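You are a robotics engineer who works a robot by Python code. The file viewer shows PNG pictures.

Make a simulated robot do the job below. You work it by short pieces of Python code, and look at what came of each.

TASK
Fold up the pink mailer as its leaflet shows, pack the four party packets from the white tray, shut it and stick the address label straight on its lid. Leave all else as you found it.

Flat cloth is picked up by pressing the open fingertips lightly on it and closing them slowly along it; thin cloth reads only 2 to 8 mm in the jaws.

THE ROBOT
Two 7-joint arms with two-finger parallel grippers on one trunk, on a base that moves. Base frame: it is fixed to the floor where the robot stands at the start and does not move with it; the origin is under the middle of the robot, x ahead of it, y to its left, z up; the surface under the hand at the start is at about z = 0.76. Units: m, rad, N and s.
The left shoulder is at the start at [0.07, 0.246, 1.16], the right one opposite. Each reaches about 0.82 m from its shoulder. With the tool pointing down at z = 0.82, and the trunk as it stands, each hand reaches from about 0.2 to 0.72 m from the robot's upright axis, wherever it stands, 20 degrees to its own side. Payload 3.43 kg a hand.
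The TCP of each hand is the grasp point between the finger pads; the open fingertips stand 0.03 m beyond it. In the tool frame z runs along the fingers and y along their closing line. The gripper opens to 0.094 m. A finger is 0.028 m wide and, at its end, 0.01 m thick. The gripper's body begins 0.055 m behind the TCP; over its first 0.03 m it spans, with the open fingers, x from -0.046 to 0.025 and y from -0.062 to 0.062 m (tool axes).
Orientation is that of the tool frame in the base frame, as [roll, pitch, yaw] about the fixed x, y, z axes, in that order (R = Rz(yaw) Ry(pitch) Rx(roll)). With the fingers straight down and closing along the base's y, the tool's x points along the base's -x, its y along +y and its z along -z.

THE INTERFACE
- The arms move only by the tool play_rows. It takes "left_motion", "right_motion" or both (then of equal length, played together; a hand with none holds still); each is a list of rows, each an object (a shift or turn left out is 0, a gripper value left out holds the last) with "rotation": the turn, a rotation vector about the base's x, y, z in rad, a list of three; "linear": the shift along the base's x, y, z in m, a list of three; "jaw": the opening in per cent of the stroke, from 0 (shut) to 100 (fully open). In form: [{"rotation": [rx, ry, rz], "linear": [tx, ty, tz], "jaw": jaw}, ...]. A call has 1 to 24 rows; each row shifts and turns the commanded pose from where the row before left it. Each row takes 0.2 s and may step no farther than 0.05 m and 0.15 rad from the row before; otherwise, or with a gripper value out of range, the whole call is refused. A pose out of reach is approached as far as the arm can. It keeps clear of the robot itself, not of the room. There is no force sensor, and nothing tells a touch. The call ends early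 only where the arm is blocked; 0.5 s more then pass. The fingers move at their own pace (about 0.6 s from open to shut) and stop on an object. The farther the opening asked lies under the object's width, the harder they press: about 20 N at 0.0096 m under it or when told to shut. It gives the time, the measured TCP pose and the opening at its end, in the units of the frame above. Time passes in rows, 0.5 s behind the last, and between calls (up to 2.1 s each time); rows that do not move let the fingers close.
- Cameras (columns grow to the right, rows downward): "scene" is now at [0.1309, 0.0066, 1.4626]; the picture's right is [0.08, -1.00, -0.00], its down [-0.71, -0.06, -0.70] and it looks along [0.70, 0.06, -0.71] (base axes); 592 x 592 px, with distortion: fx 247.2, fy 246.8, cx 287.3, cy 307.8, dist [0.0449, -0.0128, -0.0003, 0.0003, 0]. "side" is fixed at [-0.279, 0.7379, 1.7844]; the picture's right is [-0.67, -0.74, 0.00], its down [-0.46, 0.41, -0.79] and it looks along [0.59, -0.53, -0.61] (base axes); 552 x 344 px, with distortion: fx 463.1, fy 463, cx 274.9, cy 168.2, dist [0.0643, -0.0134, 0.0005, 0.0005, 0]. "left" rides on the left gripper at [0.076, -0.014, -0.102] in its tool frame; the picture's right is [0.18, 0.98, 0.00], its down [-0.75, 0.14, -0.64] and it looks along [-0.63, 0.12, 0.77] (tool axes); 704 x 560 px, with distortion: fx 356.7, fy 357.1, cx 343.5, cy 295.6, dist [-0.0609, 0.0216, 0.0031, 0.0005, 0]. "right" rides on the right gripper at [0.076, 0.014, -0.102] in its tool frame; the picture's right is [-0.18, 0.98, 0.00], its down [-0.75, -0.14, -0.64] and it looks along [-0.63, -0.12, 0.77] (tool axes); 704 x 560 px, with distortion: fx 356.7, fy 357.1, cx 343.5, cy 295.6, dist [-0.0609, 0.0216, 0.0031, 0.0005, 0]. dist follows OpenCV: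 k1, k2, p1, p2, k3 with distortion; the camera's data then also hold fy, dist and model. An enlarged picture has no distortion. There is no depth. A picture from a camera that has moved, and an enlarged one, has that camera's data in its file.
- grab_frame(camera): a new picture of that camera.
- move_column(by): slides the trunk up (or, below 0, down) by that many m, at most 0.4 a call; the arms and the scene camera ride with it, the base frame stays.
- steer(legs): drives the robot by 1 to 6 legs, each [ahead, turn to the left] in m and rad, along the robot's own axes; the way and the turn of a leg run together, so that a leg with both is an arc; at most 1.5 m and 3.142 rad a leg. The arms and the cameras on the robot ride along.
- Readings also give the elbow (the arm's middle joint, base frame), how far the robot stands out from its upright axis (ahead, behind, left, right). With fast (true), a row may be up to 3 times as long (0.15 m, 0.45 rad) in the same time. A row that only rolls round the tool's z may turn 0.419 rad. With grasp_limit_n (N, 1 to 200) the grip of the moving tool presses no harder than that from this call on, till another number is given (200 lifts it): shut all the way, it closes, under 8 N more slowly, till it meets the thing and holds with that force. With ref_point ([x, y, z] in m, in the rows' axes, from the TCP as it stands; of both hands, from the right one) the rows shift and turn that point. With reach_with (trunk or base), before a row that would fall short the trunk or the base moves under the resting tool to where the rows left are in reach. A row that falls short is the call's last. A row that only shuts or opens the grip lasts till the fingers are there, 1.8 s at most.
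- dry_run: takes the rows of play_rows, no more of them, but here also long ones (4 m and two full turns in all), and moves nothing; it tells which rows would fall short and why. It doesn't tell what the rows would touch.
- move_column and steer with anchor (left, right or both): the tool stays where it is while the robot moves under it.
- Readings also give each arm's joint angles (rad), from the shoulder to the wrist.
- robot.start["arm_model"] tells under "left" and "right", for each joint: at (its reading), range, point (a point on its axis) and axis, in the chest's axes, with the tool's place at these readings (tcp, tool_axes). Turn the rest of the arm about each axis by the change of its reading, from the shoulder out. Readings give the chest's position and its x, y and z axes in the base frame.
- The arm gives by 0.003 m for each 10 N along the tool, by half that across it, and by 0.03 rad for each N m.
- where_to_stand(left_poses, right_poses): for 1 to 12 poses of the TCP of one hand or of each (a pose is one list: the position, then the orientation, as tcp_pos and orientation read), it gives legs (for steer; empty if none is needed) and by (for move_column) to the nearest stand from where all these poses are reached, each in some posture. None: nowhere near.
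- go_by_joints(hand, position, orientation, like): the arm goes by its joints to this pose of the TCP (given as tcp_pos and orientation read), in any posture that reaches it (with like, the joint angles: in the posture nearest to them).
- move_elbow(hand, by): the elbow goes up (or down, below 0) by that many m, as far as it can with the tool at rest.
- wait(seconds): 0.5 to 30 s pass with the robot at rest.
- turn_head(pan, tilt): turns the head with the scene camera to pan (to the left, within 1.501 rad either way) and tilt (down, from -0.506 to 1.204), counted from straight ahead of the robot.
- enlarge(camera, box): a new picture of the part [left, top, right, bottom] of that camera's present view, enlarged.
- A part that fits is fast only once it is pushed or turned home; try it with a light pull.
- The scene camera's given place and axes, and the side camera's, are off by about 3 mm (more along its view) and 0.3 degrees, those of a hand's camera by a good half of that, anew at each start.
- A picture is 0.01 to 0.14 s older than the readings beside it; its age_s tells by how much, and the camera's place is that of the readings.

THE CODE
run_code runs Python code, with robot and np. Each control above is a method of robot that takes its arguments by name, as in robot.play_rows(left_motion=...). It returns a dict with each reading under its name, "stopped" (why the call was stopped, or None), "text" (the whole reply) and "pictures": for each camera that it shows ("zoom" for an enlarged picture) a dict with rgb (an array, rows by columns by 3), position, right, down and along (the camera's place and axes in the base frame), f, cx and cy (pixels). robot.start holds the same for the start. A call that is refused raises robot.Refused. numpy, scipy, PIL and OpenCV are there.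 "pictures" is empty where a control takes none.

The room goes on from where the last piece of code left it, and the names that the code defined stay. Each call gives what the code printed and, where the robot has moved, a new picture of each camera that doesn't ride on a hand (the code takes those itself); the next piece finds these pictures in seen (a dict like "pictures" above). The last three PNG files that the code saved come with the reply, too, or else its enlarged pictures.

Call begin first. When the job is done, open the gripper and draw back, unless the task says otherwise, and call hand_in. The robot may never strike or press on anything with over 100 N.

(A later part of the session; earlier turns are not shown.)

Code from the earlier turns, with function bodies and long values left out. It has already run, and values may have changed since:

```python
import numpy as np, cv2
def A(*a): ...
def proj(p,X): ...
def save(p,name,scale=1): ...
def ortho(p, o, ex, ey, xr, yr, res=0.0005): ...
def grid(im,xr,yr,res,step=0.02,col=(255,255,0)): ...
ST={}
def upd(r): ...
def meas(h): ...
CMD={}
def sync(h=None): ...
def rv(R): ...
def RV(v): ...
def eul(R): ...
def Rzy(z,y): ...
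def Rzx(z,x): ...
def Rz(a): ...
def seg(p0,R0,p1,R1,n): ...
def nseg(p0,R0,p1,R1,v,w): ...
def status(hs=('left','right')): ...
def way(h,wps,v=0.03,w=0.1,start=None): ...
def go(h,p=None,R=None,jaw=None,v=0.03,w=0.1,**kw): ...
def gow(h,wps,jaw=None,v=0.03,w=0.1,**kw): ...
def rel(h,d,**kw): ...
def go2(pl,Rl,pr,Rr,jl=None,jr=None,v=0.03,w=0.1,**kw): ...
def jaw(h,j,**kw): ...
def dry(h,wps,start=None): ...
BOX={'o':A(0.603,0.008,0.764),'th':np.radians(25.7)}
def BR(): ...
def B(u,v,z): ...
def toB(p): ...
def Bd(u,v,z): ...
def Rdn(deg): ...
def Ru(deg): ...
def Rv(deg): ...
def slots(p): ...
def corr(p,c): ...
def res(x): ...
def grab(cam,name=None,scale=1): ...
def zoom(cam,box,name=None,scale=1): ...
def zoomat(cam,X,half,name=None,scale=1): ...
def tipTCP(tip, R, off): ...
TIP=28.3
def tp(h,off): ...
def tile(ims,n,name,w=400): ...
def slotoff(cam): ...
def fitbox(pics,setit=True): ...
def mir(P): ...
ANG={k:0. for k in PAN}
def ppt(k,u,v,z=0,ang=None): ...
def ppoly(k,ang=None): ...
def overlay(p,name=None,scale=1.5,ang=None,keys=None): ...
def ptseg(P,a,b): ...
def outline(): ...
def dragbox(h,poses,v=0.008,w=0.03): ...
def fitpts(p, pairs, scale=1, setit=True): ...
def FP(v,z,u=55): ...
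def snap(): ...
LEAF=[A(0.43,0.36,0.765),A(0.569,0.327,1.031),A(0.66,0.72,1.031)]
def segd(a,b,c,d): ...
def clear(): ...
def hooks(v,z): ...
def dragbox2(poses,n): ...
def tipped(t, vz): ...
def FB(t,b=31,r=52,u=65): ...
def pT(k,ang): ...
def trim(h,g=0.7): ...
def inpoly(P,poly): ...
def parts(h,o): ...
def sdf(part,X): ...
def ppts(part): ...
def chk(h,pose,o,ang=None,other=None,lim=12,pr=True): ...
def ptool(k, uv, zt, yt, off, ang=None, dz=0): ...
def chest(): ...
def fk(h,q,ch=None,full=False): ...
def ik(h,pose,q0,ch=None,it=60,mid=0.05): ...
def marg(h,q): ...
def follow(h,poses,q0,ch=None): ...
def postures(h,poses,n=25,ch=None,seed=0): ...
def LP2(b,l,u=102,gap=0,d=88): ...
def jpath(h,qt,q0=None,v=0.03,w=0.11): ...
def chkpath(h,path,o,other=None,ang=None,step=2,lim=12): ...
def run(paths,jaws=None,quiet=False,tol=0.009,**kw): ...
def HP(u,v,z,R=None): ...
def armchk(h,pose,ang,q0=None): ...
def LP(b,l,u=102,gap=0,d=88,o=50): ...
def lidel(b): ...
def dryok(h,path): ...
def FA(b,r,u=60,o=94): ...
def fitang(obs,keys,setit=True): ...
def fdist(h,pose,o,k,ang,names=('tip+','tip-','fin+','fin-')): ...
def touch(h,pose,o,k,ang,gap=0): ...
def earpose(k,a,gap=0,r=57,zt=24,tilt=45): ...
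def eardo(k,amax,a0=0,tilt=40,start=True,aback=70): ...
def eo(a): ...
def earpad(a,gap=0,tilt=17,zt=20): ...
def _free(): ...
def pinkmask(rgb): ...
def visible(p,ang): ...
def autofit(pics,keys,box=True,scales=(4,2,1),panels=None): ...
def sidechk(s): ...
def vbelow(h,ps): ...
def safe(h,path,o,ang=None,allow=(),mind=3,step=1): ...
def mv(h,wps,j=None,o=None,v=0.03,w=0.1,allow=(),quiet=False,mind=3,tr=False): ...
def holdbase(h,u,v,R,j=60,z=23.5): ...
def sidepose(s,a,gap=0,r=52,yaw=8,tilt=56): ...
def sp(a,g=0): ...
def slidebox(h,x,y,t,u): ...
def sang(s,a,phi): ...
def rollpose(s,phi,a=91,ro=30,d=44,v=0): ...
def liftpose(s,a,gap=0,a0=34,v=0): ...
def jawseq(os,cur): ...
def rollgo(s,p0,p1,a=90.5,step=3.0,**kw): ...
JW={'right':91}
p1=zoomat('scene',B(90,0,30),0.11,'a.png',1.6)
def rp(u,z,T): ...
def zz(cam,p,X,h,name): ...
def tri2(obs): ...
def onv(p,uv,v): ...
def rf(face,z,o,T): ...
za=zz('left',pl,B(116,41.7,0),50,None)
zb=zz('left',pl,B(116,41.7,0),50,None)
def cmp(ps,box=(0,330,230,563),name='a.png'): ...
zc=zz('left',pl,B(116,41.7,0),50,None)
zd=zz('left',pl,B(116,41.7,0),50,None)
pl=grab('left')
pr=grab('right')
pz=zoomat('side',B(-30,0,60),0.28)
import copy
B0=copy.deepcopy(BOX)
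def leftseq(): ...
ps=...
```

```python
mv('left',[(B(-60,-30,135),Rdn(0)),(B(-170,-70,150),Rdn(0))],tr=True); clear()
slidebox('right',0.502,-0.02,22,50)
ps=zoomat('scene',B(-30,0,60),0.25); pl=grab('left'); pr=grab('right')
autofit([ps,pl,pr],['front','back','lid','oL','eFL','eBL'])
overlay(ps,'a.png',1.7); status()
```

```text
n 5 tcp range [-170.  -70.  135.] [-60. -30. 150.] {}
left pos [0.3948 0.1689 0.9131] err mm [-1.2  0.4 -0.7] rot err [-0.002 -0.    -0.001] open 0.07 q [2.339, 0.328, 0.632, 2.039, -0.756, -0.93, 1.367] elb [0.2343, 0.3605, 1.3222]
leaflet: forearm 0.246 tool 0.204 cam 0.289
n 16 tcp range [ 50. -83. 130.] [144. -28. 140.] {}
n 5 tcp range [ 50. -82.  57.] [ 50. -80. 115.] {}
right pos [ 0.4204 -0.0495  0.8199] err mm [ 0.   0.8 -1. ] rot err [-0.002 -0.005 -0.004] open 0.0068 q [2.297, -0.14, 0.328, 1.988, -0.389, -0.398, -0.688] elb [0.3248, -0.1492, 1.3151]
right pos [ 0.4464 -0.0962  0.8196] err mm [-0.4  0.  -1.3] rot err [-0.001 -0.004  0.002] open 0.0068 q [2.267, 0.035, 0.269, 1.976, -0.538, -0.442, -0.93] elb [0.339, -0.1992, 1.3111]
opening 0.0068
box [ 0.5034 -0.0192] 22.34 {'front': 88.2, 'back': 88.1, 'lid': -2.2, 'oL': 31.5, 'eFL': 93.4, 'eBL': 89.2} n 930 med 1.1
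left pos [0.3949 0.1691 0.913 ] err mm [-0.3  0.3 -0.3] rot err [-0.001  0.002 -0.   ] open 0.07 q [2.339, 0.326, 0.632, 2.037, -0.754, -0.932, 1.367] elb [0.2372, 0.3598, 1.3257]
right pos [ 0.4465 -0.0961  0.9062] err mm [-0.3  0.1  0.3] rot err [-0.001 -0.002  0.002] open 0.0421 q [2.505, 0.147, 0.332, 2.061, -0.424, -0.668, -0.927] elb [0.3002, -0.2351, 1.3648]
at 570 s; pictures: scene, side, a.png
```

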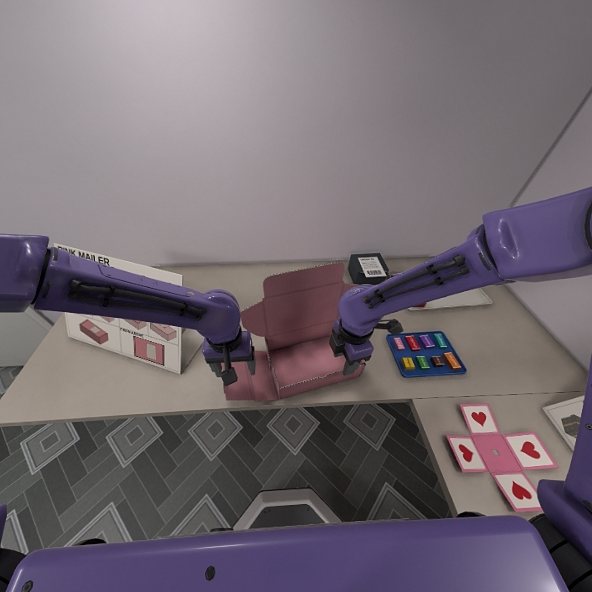

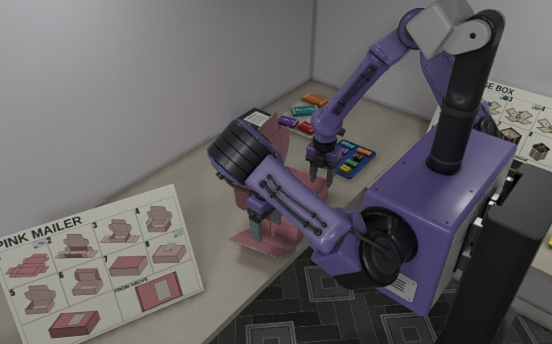

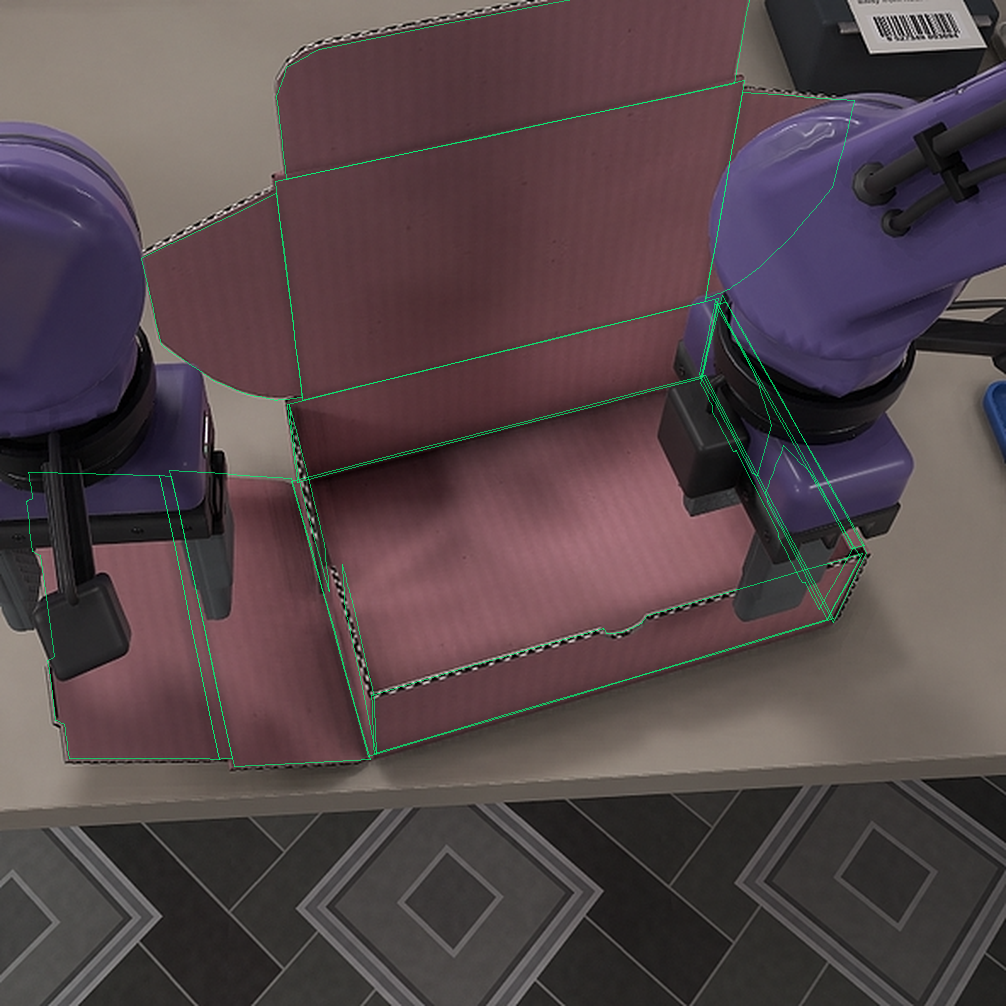

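```python
ANG['eFL']=89
holdbase('right',38,0,Rdn(0),75,22.5)
ps,o,an=liftpose(-1,34,7); pre=(ps[0]+Bd(-0.04,0,0.012),ps[1]); print('o',o,toB(pre[0]),toB(ps[0]))
mid=(B(-270,-30,170),Rv(-35)@Rdn(0))
path=way('left',[mid,(pre[0]+Bd(-0.015,0,0.06),pre[1]),pre])
chkpath('left',path,o,(CMD['right'],70),None,step=1,lim=30)
q=None
for p_ in path[::4]+[path[-1]]: q=armchk('left',p_,ANG,q)
print(dry('left',path[::2]))
```

```text
n 18 tcp range [ 38. -78. 105.] [ 49.   0. 150.] {}
n 5 tcp range [37. -1. 36.] [38.  0. 91.] {'tip+/base': (7.7, 4), 'tip-/base': (7.7, 4)}
right pos [ 0.519  -0.0522  0.7924] err mm [1.2 2.2 6.1] rot err [ 0.001 -0.005  0.007] open 0.0702 q [2.087, -0.244, 0.108, 1.569, 0.199, -0.578, 0.12] elb [0.3461, -0.1253, 1.2597]
o 14.37660209704114 [-305.9417   -0.       70.6574] [-265.9417   -0.       58.6574]
n 15 tcp range [-321.  -30.   71.] [-223.   -0.  170.] {'tip-/iL': (20.8, 14)}
e 0.0000 [ 2.35  0.42  0.61  2.08 -0.8  -0.87  1.34] elbow [-483. -110.  558.] forearm {'leaflet': 238}
e 0.0000 [ 2.4   0.83  0.51  2.23 -0.91 -0.67  1.19] elbow [-595. -136.  518.] forearm {'leaflet': 231}
e 0.0000 [ 2.26  1.31  0.52  2.21 -0.79 -0.64  0.74] elbow [-682. -190.  420.] forearm {'leaflet': 228}
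e 0.0000 [ 1.82  1.38  0.73  2.   -0.11 -0.67 -0.11] elbow [-687. -196.  382.] forearm {'leaflet': 207}
e 0.0000 [ 1.65  1.27  0.79  1.92  0.06 -0.61 -0.34] elbow [-671. -170.  372.] forearm {'leaflet': 182}
every row is in reach
at 577 s; pictures: scene, side
```

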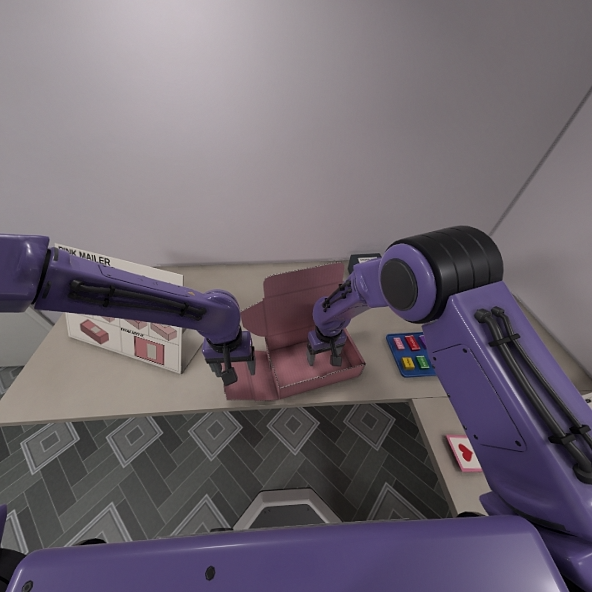

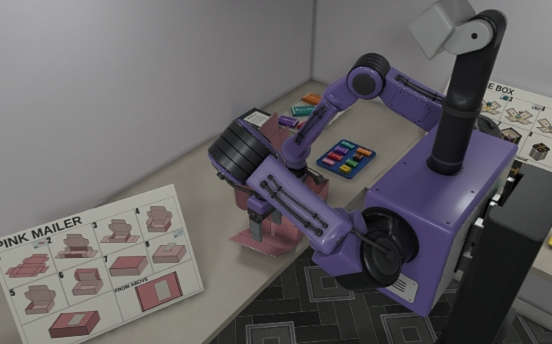

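```python
run({'left':path},{'left':o/0.94}); trim('left'); JW['left']=o
mv('left',[ps],v=0.012,mind=2); clear()
p1=zoomat('scene',B(-150,0,60),0.2); overlay(p1,'a.png',1.5)
pl=grab('left'); overlay(pl,'b.png',1.3)
pz=zoomat('side',B(-200,0,80),0.25,'c.png')
```

```text
left pos [0.389  0.2637 0.8341] err mm [ 1.9 -0.  -0.4] rot err [ 0.001 -0.001 -0.   ] open 0.0145 q [1.684, 1.267, 0.757, 1.923, 0.07, -0.616, -0.339] elb [0.0942, 0.5365, 1.1345]
n 4 tcp range [-296.   -0.   59.] [-266.    1.   67.] {'tip-/iL': (4.0, 3), 'fin-/iL': (0.4, 3)}
Traceback (most recent call last):
  File "code113", line 2, in <module>
    mv('left',[ps],v=0.012,mind=2); clear()
    ~~^^^^^^^^^^^^^^^^^^^^^^^^^^^^
  File "code76", line 10, in mv
    safe(h,path,o,allow=allow,mind=mind); run({h:path},{h:j},quiet=quiet)
    ~~~~^^^^^^^^^^^^^^^^^^^^^^^^^^^^^^^^
  File "code76", line 6, in safe
    if bad: raise Exception('too near '+str(bad))
            ^^^^^^^^^^^^^^^^^^^^^^^^^^^^^^^^^^^^^
Exception: too near {'fin-/iL': (0.4, 3)}
at 581 s; pictures: scene, side
```

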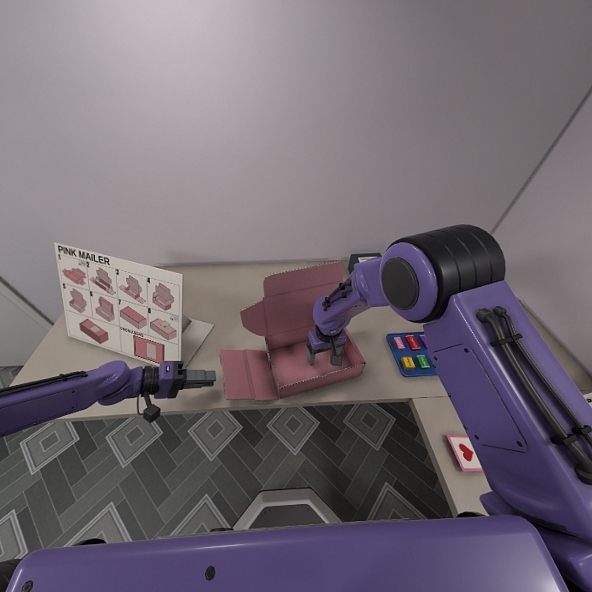

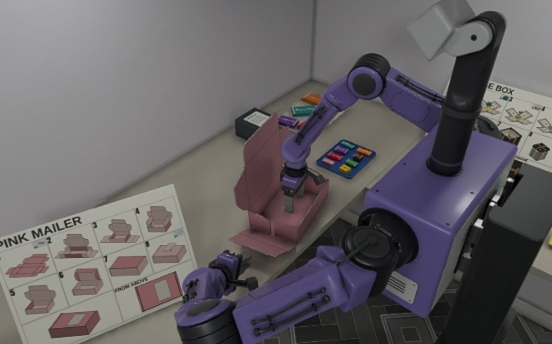

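```python
ps,o,an=liftpose(-1,34,12)
mv('left',[(pre[0]-A(0,0,0.005),pre[1]),ps],v=0.012,mind=2); clear()
p1=zoomat('scene',B(-150,0,60),0.2); overlay(p1,'a.png',1.5)
pl=grab('left'); overlay(pl,'b.png',1.3)
As=np.linspace(34,90.5,20); LL=[liftpose(-1,a,0) for a in As]
print([round(l[1],1) for l in LL])
for l in LL[::3]: print(toB(l[0][0]).round(),chk('left',l[0],l[1],{**ANG,**l[2]},(CMD['right'],70),lim=12,pr=False))
```

```text
n 5 tcp range [-306.   -0.   55.] [-269.   -0.   66.] {'fin-/iL': (5.4, 4)}
left pos [0.4017 0.229  0.8179] err mm [ 0.5 -0.3 -0.5] rot err [ 0.003  0.001 -0.003] open 0.0145 q [1.567, 1.152, 0.841, 1.901, 0.152, -0.511, -0.449] elb [0.1257, 0.5261, 1.1252]
leaflet: forearm 0.151 tool 0.108 cam 0.185
[14.4, 23.9, 32.8, 41.3, 49.2, 56.6, 63.4, 69.6, 75.2, 80.2, 84.6, 88.4, 91.5, 91.5, 91.5, 91.5, 91.5, 91.5, 91.5, np.float64(91.5)]
[-262.    0.   64.] {'tip-/iL': 2.5, 'fin-/iL': 0.0}
[-252.   -0.   75.] {'tip-/iL': 0.0, 'fin-/iL': 5.5}
[-237.    0.   81.] {'tip-/iL': 0.0, 'fin-/iL': 11.5}
[-216.    0.   85.] {'tip-/iL': 0.0}
[-192.    0.   85.] {'tip-/iL': 0.0}
[-166.   -0.   85.] {'tip-/iL': 0.0}
[-146.   -0.   82.] {'tip+/eFL': 8.6, 'tip+/eBL': 8.9, 'tip+/oL': 5.8, 'tip-/iL': 0.0}
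at 582 s; pictures: scene, side, a.png, b.png
```

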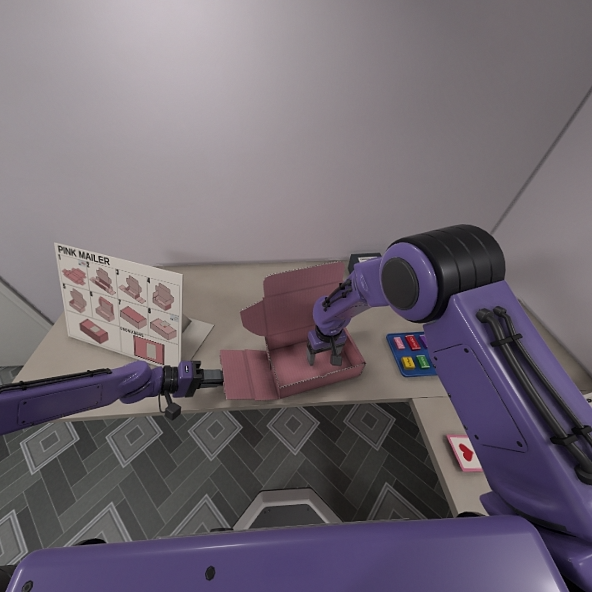

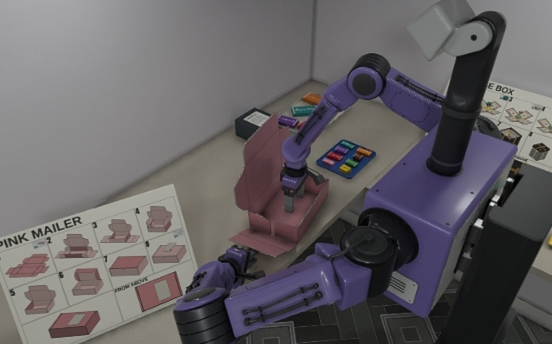

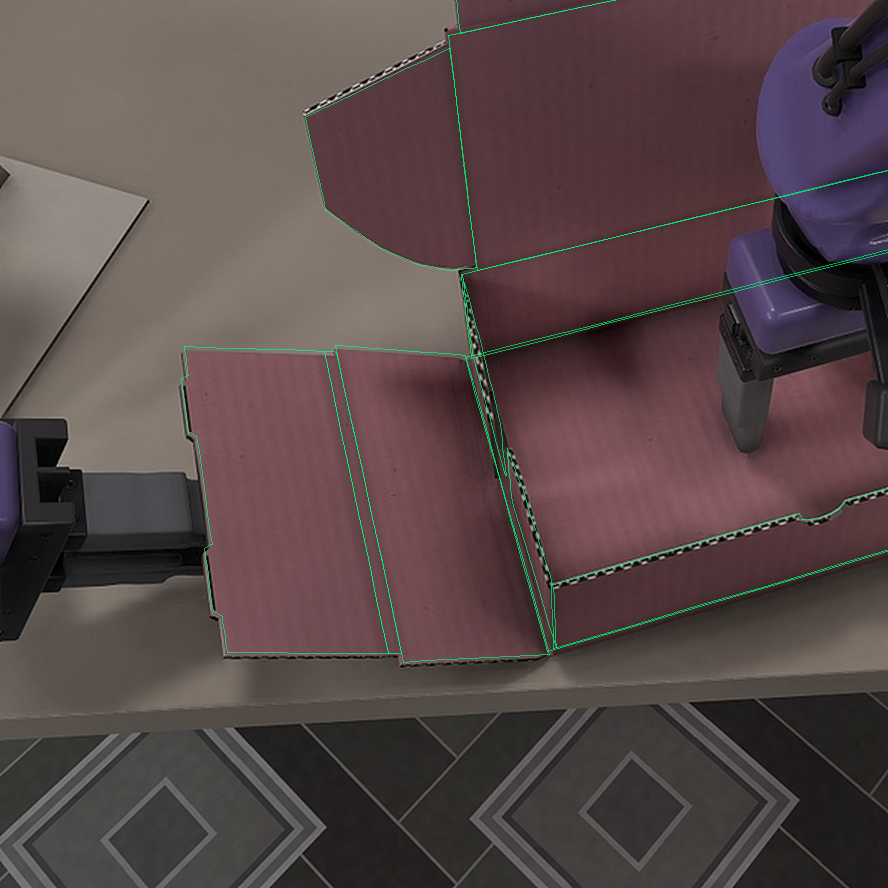

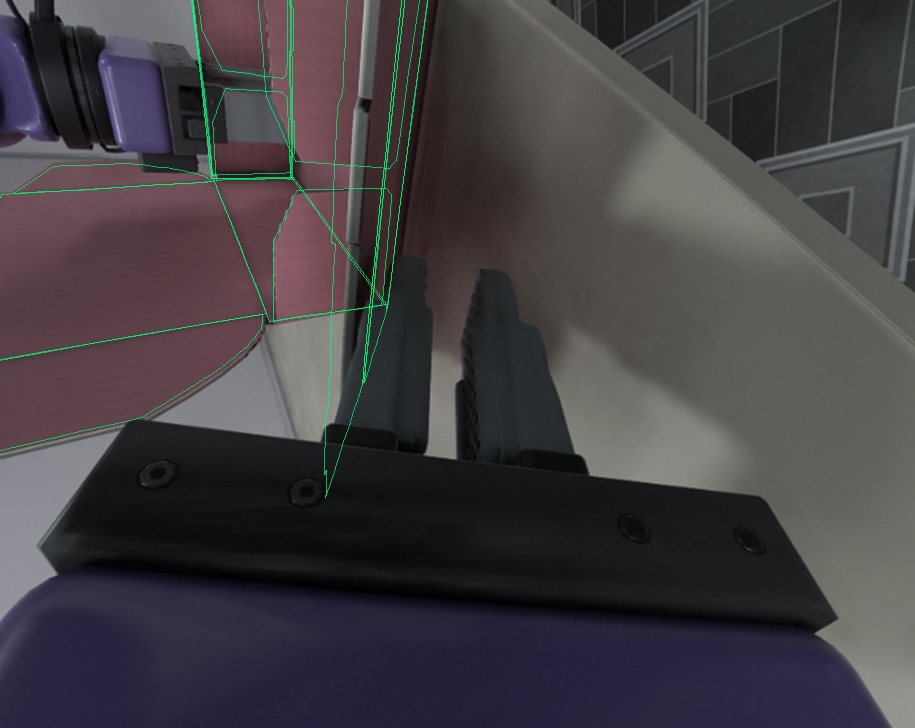

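```python
path=[liftpose(-1,34,6)[0]]+[l[0] for l in LL]; os=[LL[0][1]]+[l[1] for l in LL]
js=jawseq(os,JW['left'])
dryok('left',path)
run({'left':path[:13]},{'left':js[:13]}); clear(); status(['right'])
ANG.update(LL[11][2]); p1=zoomat('scene',B(-130,0,70),0.16); overlay(p1,'b.png',1.3)
run({'left':path[13:]},{'left':js[13:]}); JW['left']=js[-1]*0.94; ANG.update(LL[-1][2]); clear(); status(['right'])
p1=zoomat('scene',B(-130,0,70),0.16); overlay(p1,'a.png',1.5)
pl=grab('left'); overlay(pl,'c.png',1.3)
```

```text
left pos [0.4267 0.1673 0.8504] err mm [-0.3  0.8  0.9] rot err [-0.002  0.002 -0.003] open 0.0882 q [1.433, 1.047, 1.038, 1.902, 0.304, -0.452, -0.557] elb [0.1532, 0.5124, 1.111]
leaflet: forearm 0.134 tool 0.125 cam 0.204
right pos [ 0.519  -0.0522  0.7924] err mm [1.2 2.2 6.1] rot err [ 0.001 -0.005  0.007] open 0.0702 q [2.094, -0.243, 0.11, 1.573, 0.201, -0.583, 0.12] elb [0.3435, -0.1217, 1.2608]
left pos [0.4501 0.1134 0.8444] err mm [-0.4  4.  -0.2] rot err [ 0.     0.003 -0.004] open 0.0878 q [1.239, 0.894, 1.229, 1.803, 0.407, -0.415, -0.689] elb [0.1849, 0.4863, 1.0669]
leaflet: forearm 0.123 tool 0.123 cam 0.222
right pos [ 0.5192 -0.0523  0.7924] err mm [1.4 2.1 6.1] rot err [-0.001 -0.005  0.007] open 0.0703 q [2.093, -0.241, 0.11, 1.573, 0.201, -0.583, 0.12] elb [0.3435, -0.1217, 1.2608]
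at 588 s; pictures: scene, side, b.png, a.png, c.png
```

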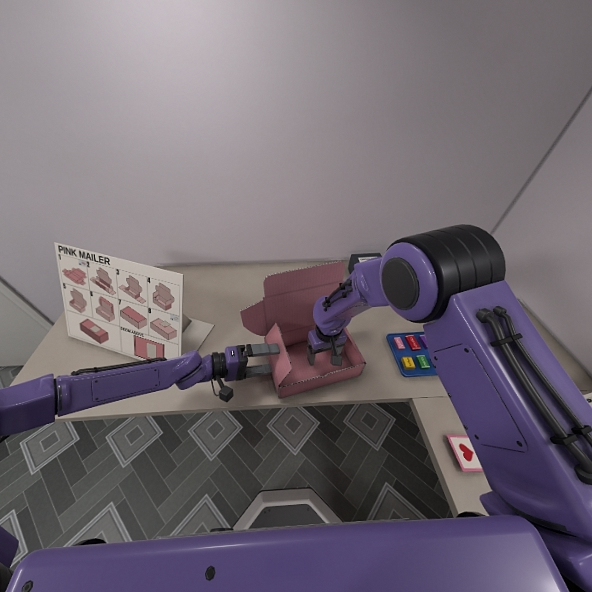

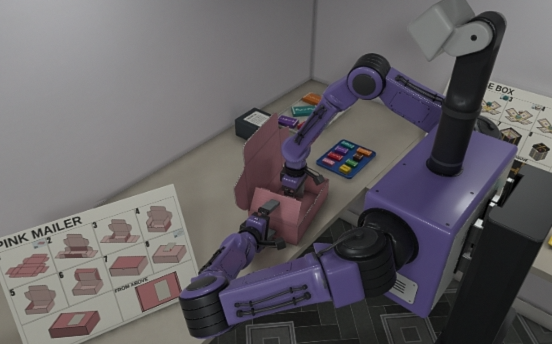

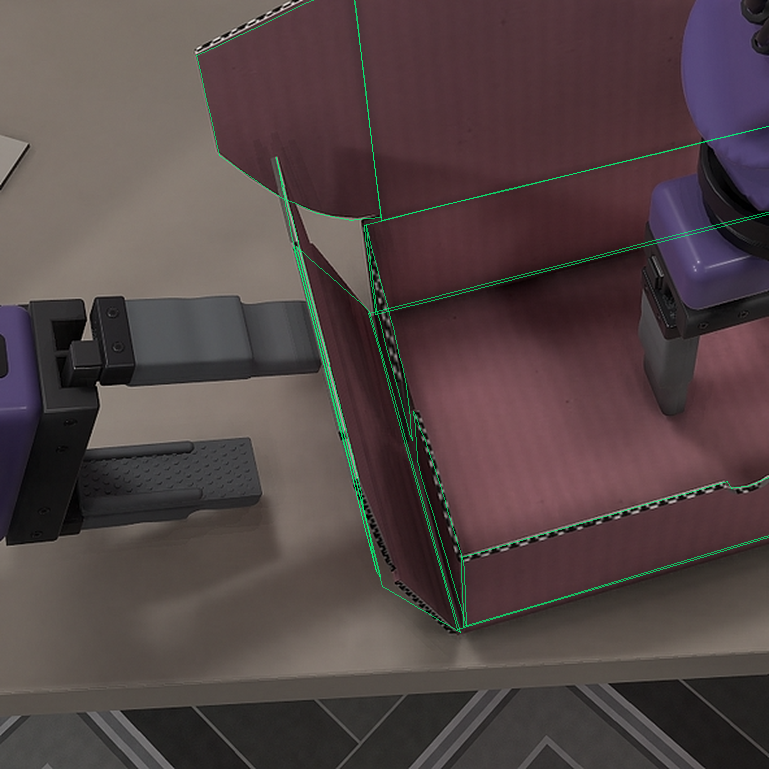

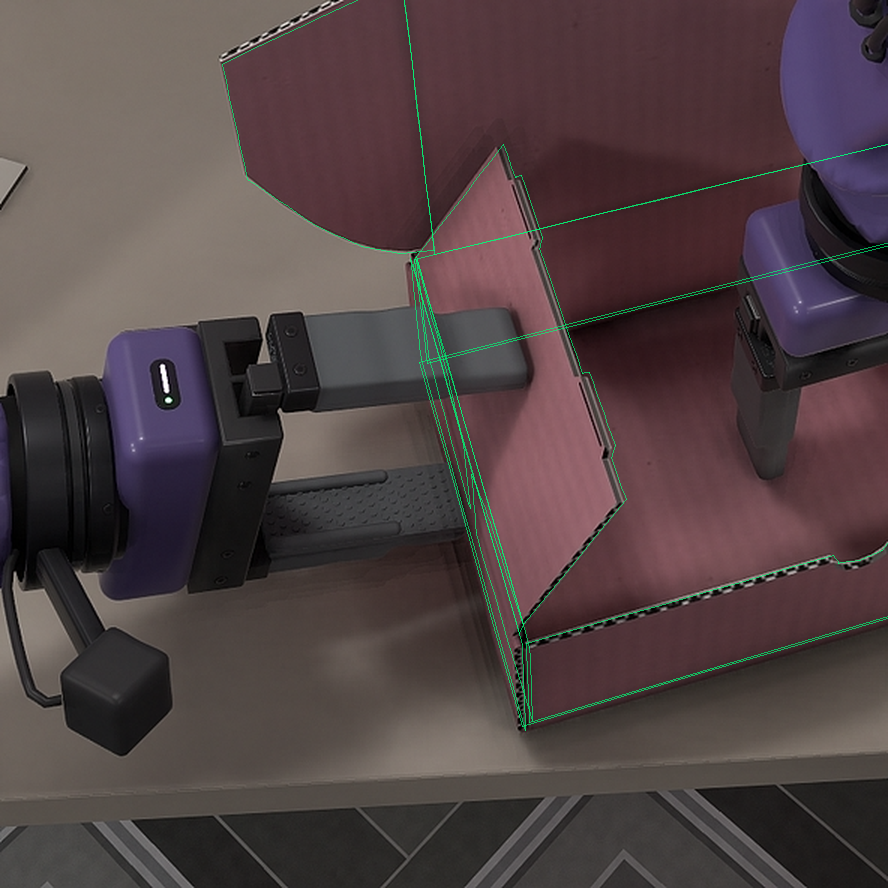

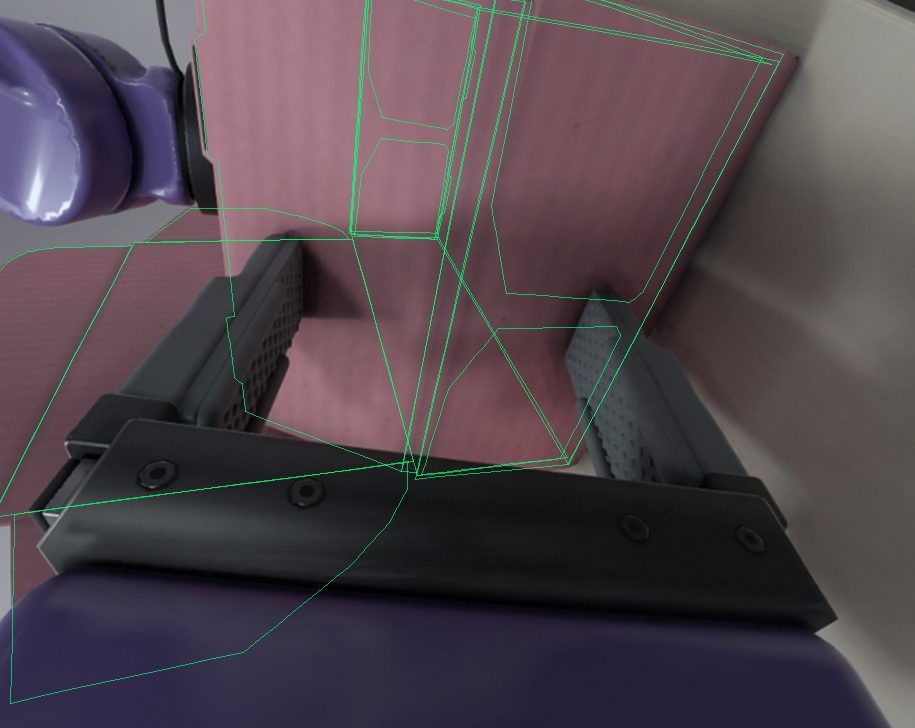

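```python
def roll2(s,p0,p1,a=90.5,step=3.0,dof=-1.0):
    h='right' if s>0 else 'left'
    ph=np.linspace(p0,p1,int(np.ceil(abs(p1-p0)/step))+1); L=[]
    for f in ph:
        d=np.interp(f,[30,60,90,120,135,150,165,178],[44,47,54,59,60,59,56.5,54]); ro=np.interp(f,[30,90,120,150,178],[30,30,24,19,18])
        ps,o,T=rollpose(s,f,a,ro=ro,d=d)
        if T<0.5: R=Rv(s*0.5)@Rdn(0); ps=(tipTCP(ps[0]+ps[1][:,2]*TIP/1000,R,(0,0,TIP)),R)
        L.append((ps,o,T,f))
    return L
for l in roll2(-1,30,178,step=12): print(round(l[3]),round(l[1],1),round(l[2],1),toB(l[0][0]).round(),chk('left',l[0],l[1],{**ANG,**sang(-1,90.5,l[3])},(CMD['right'],70),lim=14,pr=False))
def doroll(s,L,a=90.5):
    h='right' if s>0 else 'left'
    path=[l[0] for l in L[1:]]; js=jawseq([l[1]-1.0 for l in L[:-1]]+[L[-1][1]-1.0],JW[h]); path.append(path[-1])
    dryok(h,path); run({h:path},{h:js}); JW[h]=js[-1]*0.94; ANG.update(sang(s,a,L[-1][3]))
doroll(-1,roll2(-1,30,90)); status(['right'])
p1=zoomat('scene',B(-110,0,70),0.14); overlay(p1,'a.png',1.5)
pl=grab('left'); overlay(pl,'c.png',1.3)
```

```text
30 91.5 74.4 [-139.   -0.   81.] {'tip+/eFL': 1.4, 'tip+/eBL': 1.7, 'tip+/oL': 0.4, 'tip-/iL': 0.0}
41 90.1 68.4 [-134.    0.   81.] {'tip+/eFL': 1.4, 'tip+/eBL': 1.7, 'tip+/oL': 0.5, 'tip-/iL': 0.6}
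53 87.7 62.3 [-129.    0.   81.] {'tip+/eFL': 1.4, 'tip+/eBL': 1.7, 'tip+/oL': 0.6, 'tip-/iL': 1.1}
64 85.0 55.8 [-124.    0.   80.] {'tip+/eFL': 1.4, 'tip+/eBL': 1.7, 'tip+/oL': 0.7, 'tip-/iL': 0.4}
76 82.1 48.7 [-118.    0.   79.] {'tip+/eFL': 1.4, 'tip+/eBL': 1.7, 'tip+/oL': 0.8, 'tip-/iL': 0.9}
87 78.3 41.1 [-113.    0.   76.] {'tip+/eFL': 1.4, 'tip+/eBL': 1.7, 'tip+/oL': 0.8, 'tip-/iL': 0.3}
98 74.0 34.3 [-110.   -0.   72.] {'tip+/eFL': 1.5, 'tip+/eBL': 1.7, 'tip+/oL': 0.0, 'tip-/iL': 0.7}
110 68.7 27.9 [-107.    0.   66.] {'tip+/eFL': 1.5, 'fin+/eFL': 13.3, 'tip+/eBL': 1.8, 'fin+/eBL': 13.6, 'tip+/oL': 1.1, 'fin+/oL': 12.0, 'tip-/iL': 1.0}
121 62.1 21.4 [-106.    0.   61.] {'tip+/eFL': 1.5, 'fin+/eFL': 10.7, 'tip+/eBL': 1.8, 'fin+/eBL': 11.0, 'tip+/oL': 0.1, 'fin+/oL': 9.5, 'tip-/iL': 0.0}
132 53.6 15.2 [-106.    0.   55.] {'tip+/eFL': 1.5, 'fin+/eFL': 8.2, 'tip+/eBL': 1.8, 'fin+/eBL': 8.4, 'tip+/oL': 0.4, 'fin+/oL': 7.1, 'fin+/sL': 13.9, 'tip-/iL': 0.3, 'fin-/iL': 13.4}
144 43.6 10.1 [-108.    0.   51.] {'tip+/eFL': 1.5, 'fin+/eFL': 6.0, 'tip+/eBL': 1.8, 'fin+/eBL': 6.2, 'tip+/oL': 0.6, 'fin+/oL': 4.8, 'fin+/sL': 9.9, 'tip-/iL': 0.1, 'fin-/iL': 11.1}
155 32.6 6.0 [-111.    0.   48.] {'tip+/eFL': 1.6, 'fin+/eFL': 4.2, 'tip+/eBL': 1.8, 'fin+/eBL': 4.4, 'tip+/oL': 0.1, 'fin+/oL': 2.9, 'fin+/sL': 6.2, 'fin+/iL': 12.6, 'tip-/iL': 0.4, 'fin-/iL': 7.9}
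167 21.3 3.3 [-115.    0.   46.] {'tip+/eFL': 1.5, 'fin+/eFL': 3.0, 'tip+/eBL': 1.8, 'fin+/eBL': 3.2, 'tip+/oL': 0.0, 'fin+/oL': 1.7, 'fin+/sL': 3.6, 'fin-/sL': 9.4, 'fin+/iL': 10.1, 'tip-/iL': 0.4, 'fin-/iL': 4.5}
178 10.3 8.9 [-124.   -0.   46.] {'tip+/eFL': 1.6, 'fin+/eFL': 5.4, 'tip-/eFL': 3.0, 'fin-/eFL': 0.3, 'tip+/eBL': 1.9, 'fin+/eBL': 5.7, 'tip-/eBL': 2.7, 'fin-/eBL': 0.2, 'tip+/oL': 0.1, 'fin+/oL': 4.1, 'tip-/oL': 4.4, 'fin-/oL': -0.5, 'fin+/sL': 9.0, 'fin-/sL': -6.9, 'tip+/iL': 8.5, 'fin+/iL': 11.7, 'tip-/iL': -2.6, 'fin-/iL': -6.9}
left pos [0.4599 0.0864 0.8398] err mm [-0.9  2.1  0.6] rot err [-0.001  0.001 -0.001] open 0.0778 q [2.018, 0.297, 0.552, 1.854, 0.459, -0.127, -0.194] elb [0.2794, 0.3627, 1.2458]
right pos [ 0.5192 -0.0523  0.7924] err mm [1.4 2.1 6.1] rot err [ 0.001 -0.005  0.007] open 0.0703 q [2.094, -0.241, 0.11, 1.573, 0.201, -0.583, 0.12] elb [0.3435, -0.1217, 1.2608]
at 593 s; pictures: scene, side, a.png, c.png
```

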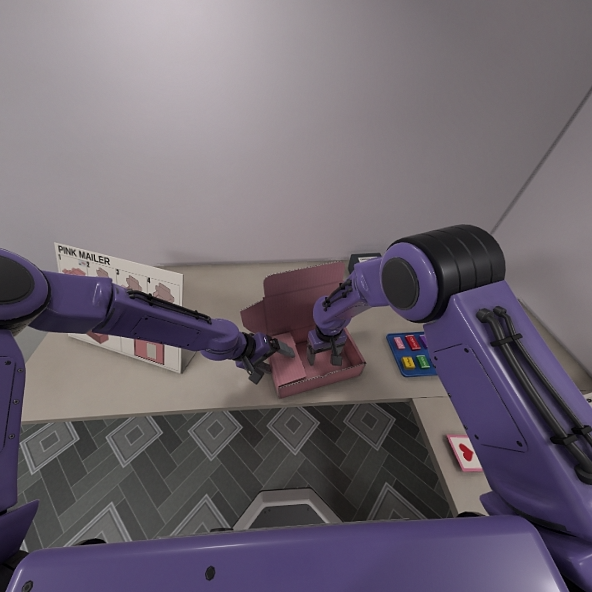

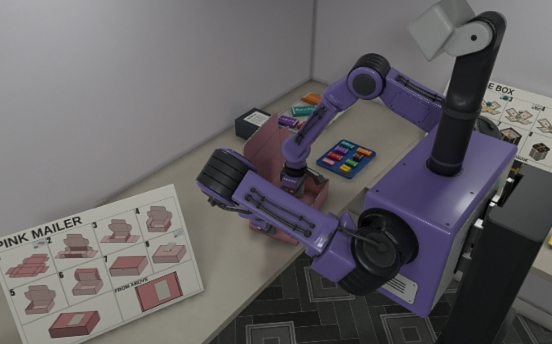

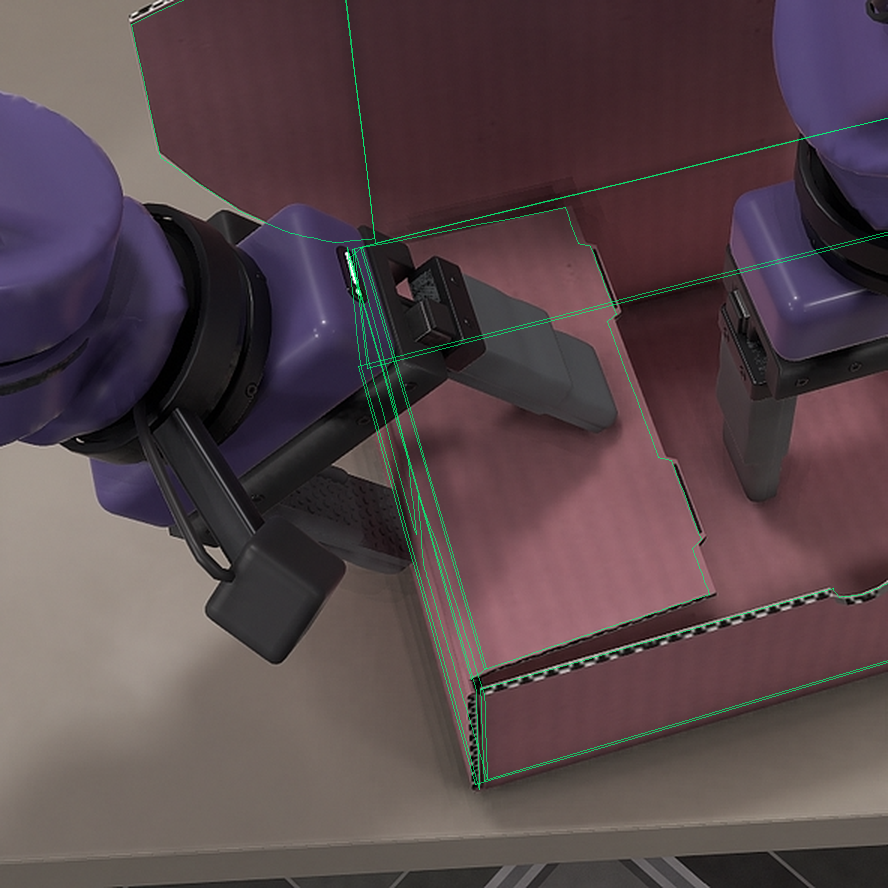

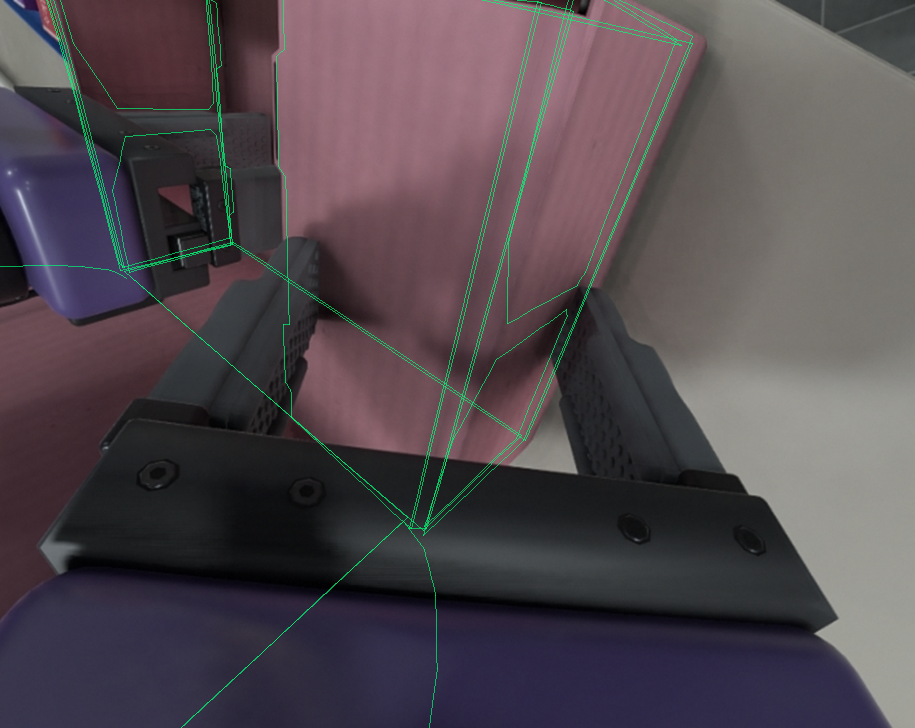

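```python
doroll(-1,roll2(-1,90,120)); status(['right'])
p1=zoomat('scene',B(-110,0,60),0.12); overlay(p1,'b.png',1.3)
doroll(-1,roll2(-1,120,160)); status(['right'])
p1=zoomat('scene',B(-110,0,50),0.12); overlay(p1,'a.png',1.5)
pr=grab('right'); overlay(pr,'c.png',1.3); print(proj(pr,B(-116.8,41.7,0)),proj(pr,B(-116.8,-41.7,0)))
```

```text
left pos [0.4628 0.0782 0.8261] err mm [-0.4 -0.3  1.1] rot err [ 0.004 -0.003 -0.002] open 0.0635 q [2.183, -0.175, 0.351, 1.747, 0.599, -0.304, 0.147] elb [0.2813, 0.2304, 1.2833]
right pos [ 0.5192 -0.0523  0.7924] err mm [1.4 2.1 6.1] rot err [ 0.001 -0.005  0.007] open 0.0703 q [2.094, -0.243, 0.11, 1.573, 0.201, -0.583, 0.12] elb [0.3435, -0.1217, 1.2608]
left pos [0.4593 0.0851 0.8115] err mm [-1.3  0.2  0.6] rot err [-0.003 -0.002 -0.003] open 0.029 q [2.121, -0.248, 0.408, 1.6, -0.197, -0.569, 1.101] elb [0.2888, 0.209, 1.2707]
right pos [ 0.5193 -0.0524  0.7924] err mm [1.5 2.  6.1] rot err [ 0.001 -0.005  0.007] open 0.0703 q [2.089, -0.243, 0.108, 1.569, 0.199, -0.579, 0.119] elb [0.3454, -0.1224, 1.2582]
[[691.7506 259.8839]] [[830.4426  31.5588]]
at 600 s; pictures: scene, side, b.png, a.png, c.png
```

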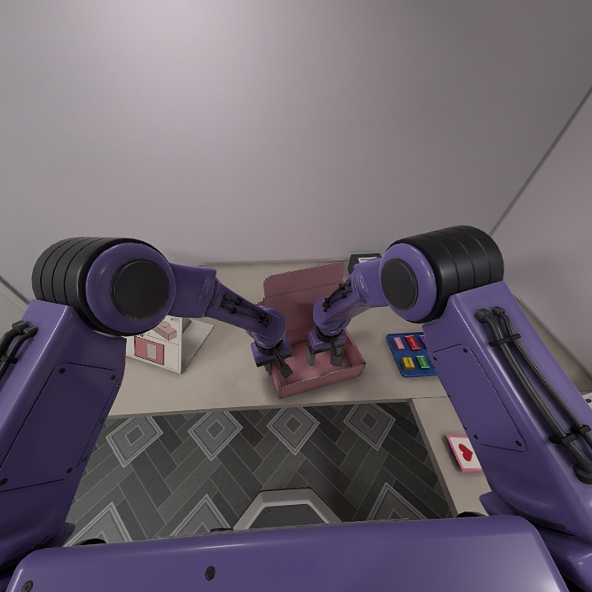

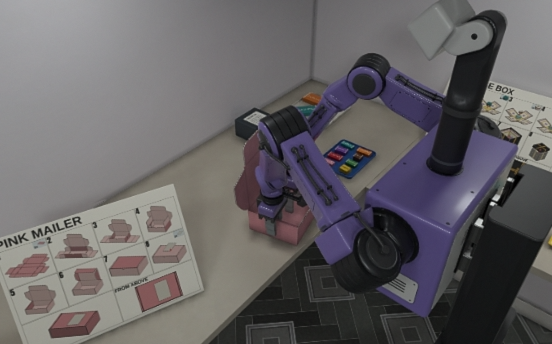

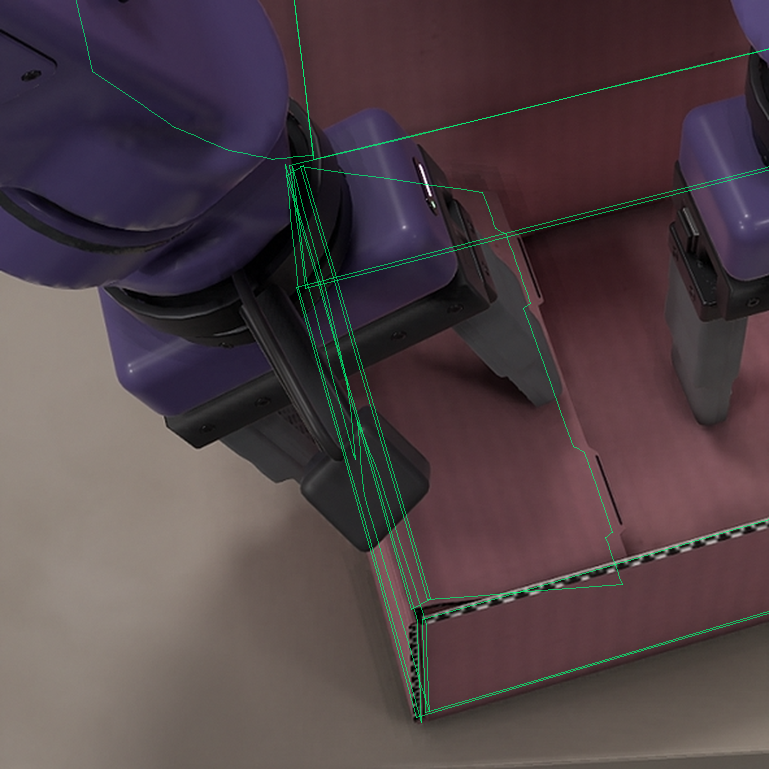

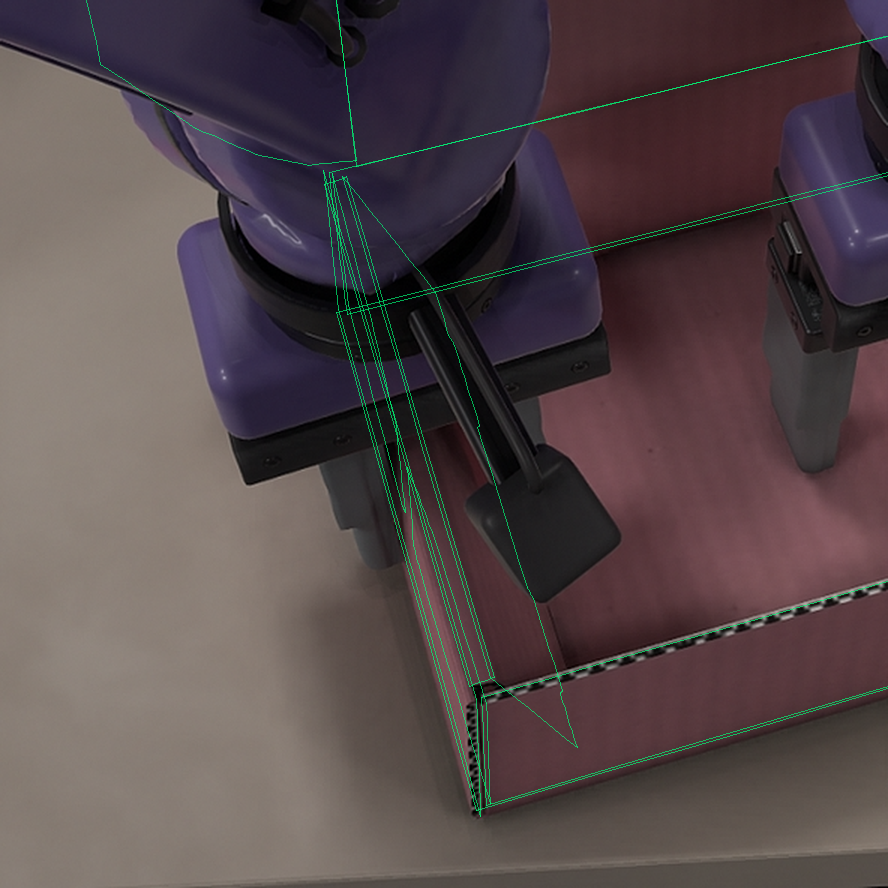

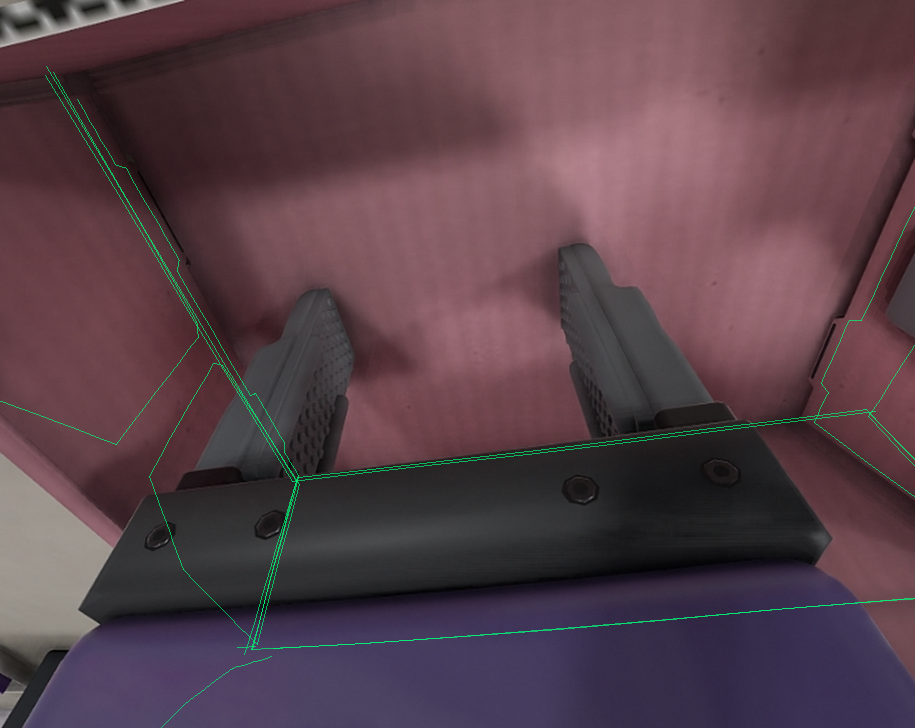

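```python
def lp(u,z,T):
    R=Rv(-T)@Rdn(0); return (tipTCP(B(-u,0,z),R,(0,0,TIP)),R)
c=toB(CMD['left'][0]+CMD['left'][1][:,2]*TIP/1000); print(c, JW['left'])
ops=[JW['left'],23,19,15,11]
wp=[];js=[]
for k,o in enumerate(ops):
    for _ in range(2):
        wp.append(lp(min(119.5,126.5-o/2),19+k*0.3,[3,1.5,0,0,0][k])); js.append(o/0.94)
run({'left':wp},{'left':js}); status(['right'])
pr=grab('right'); z1=zz('right',pr,B(-116,41.7,0),60,'a.png')
z2=zoomat('left',B(-115,-10,10),0.08,'b.png')
z3=zoomat('scene',B(-100,-20,30),0.08,'c.png')
```

```text
[-110.3492   -0.       18.8378] 26.86124954605122
left pos [0.4582 0.086  0.8114] err mm [ 0.3 -5.3 -0.9] rot err [-0.026 -0.015 -0.001] open 0.0264 q [2.105, -0.234, 0.436, 1.583, -0.297, -0.642, 1.223] elb [0.2905, 0.2121, 1.2661]
right pos [ 0.5192 -0.0521  0.7924] err mm [1.4 2.3 6.1] rot err [ 0.001 -0.005  0.007] open 0.0703 q [2.089, -0.246, 0.11, 1.569, 0.201, -0.579, 0.122] elb [0.3462, -0.1239, 1.2596]
at 603 s; pictures: scene, side, a.png, b.png, c.png
```

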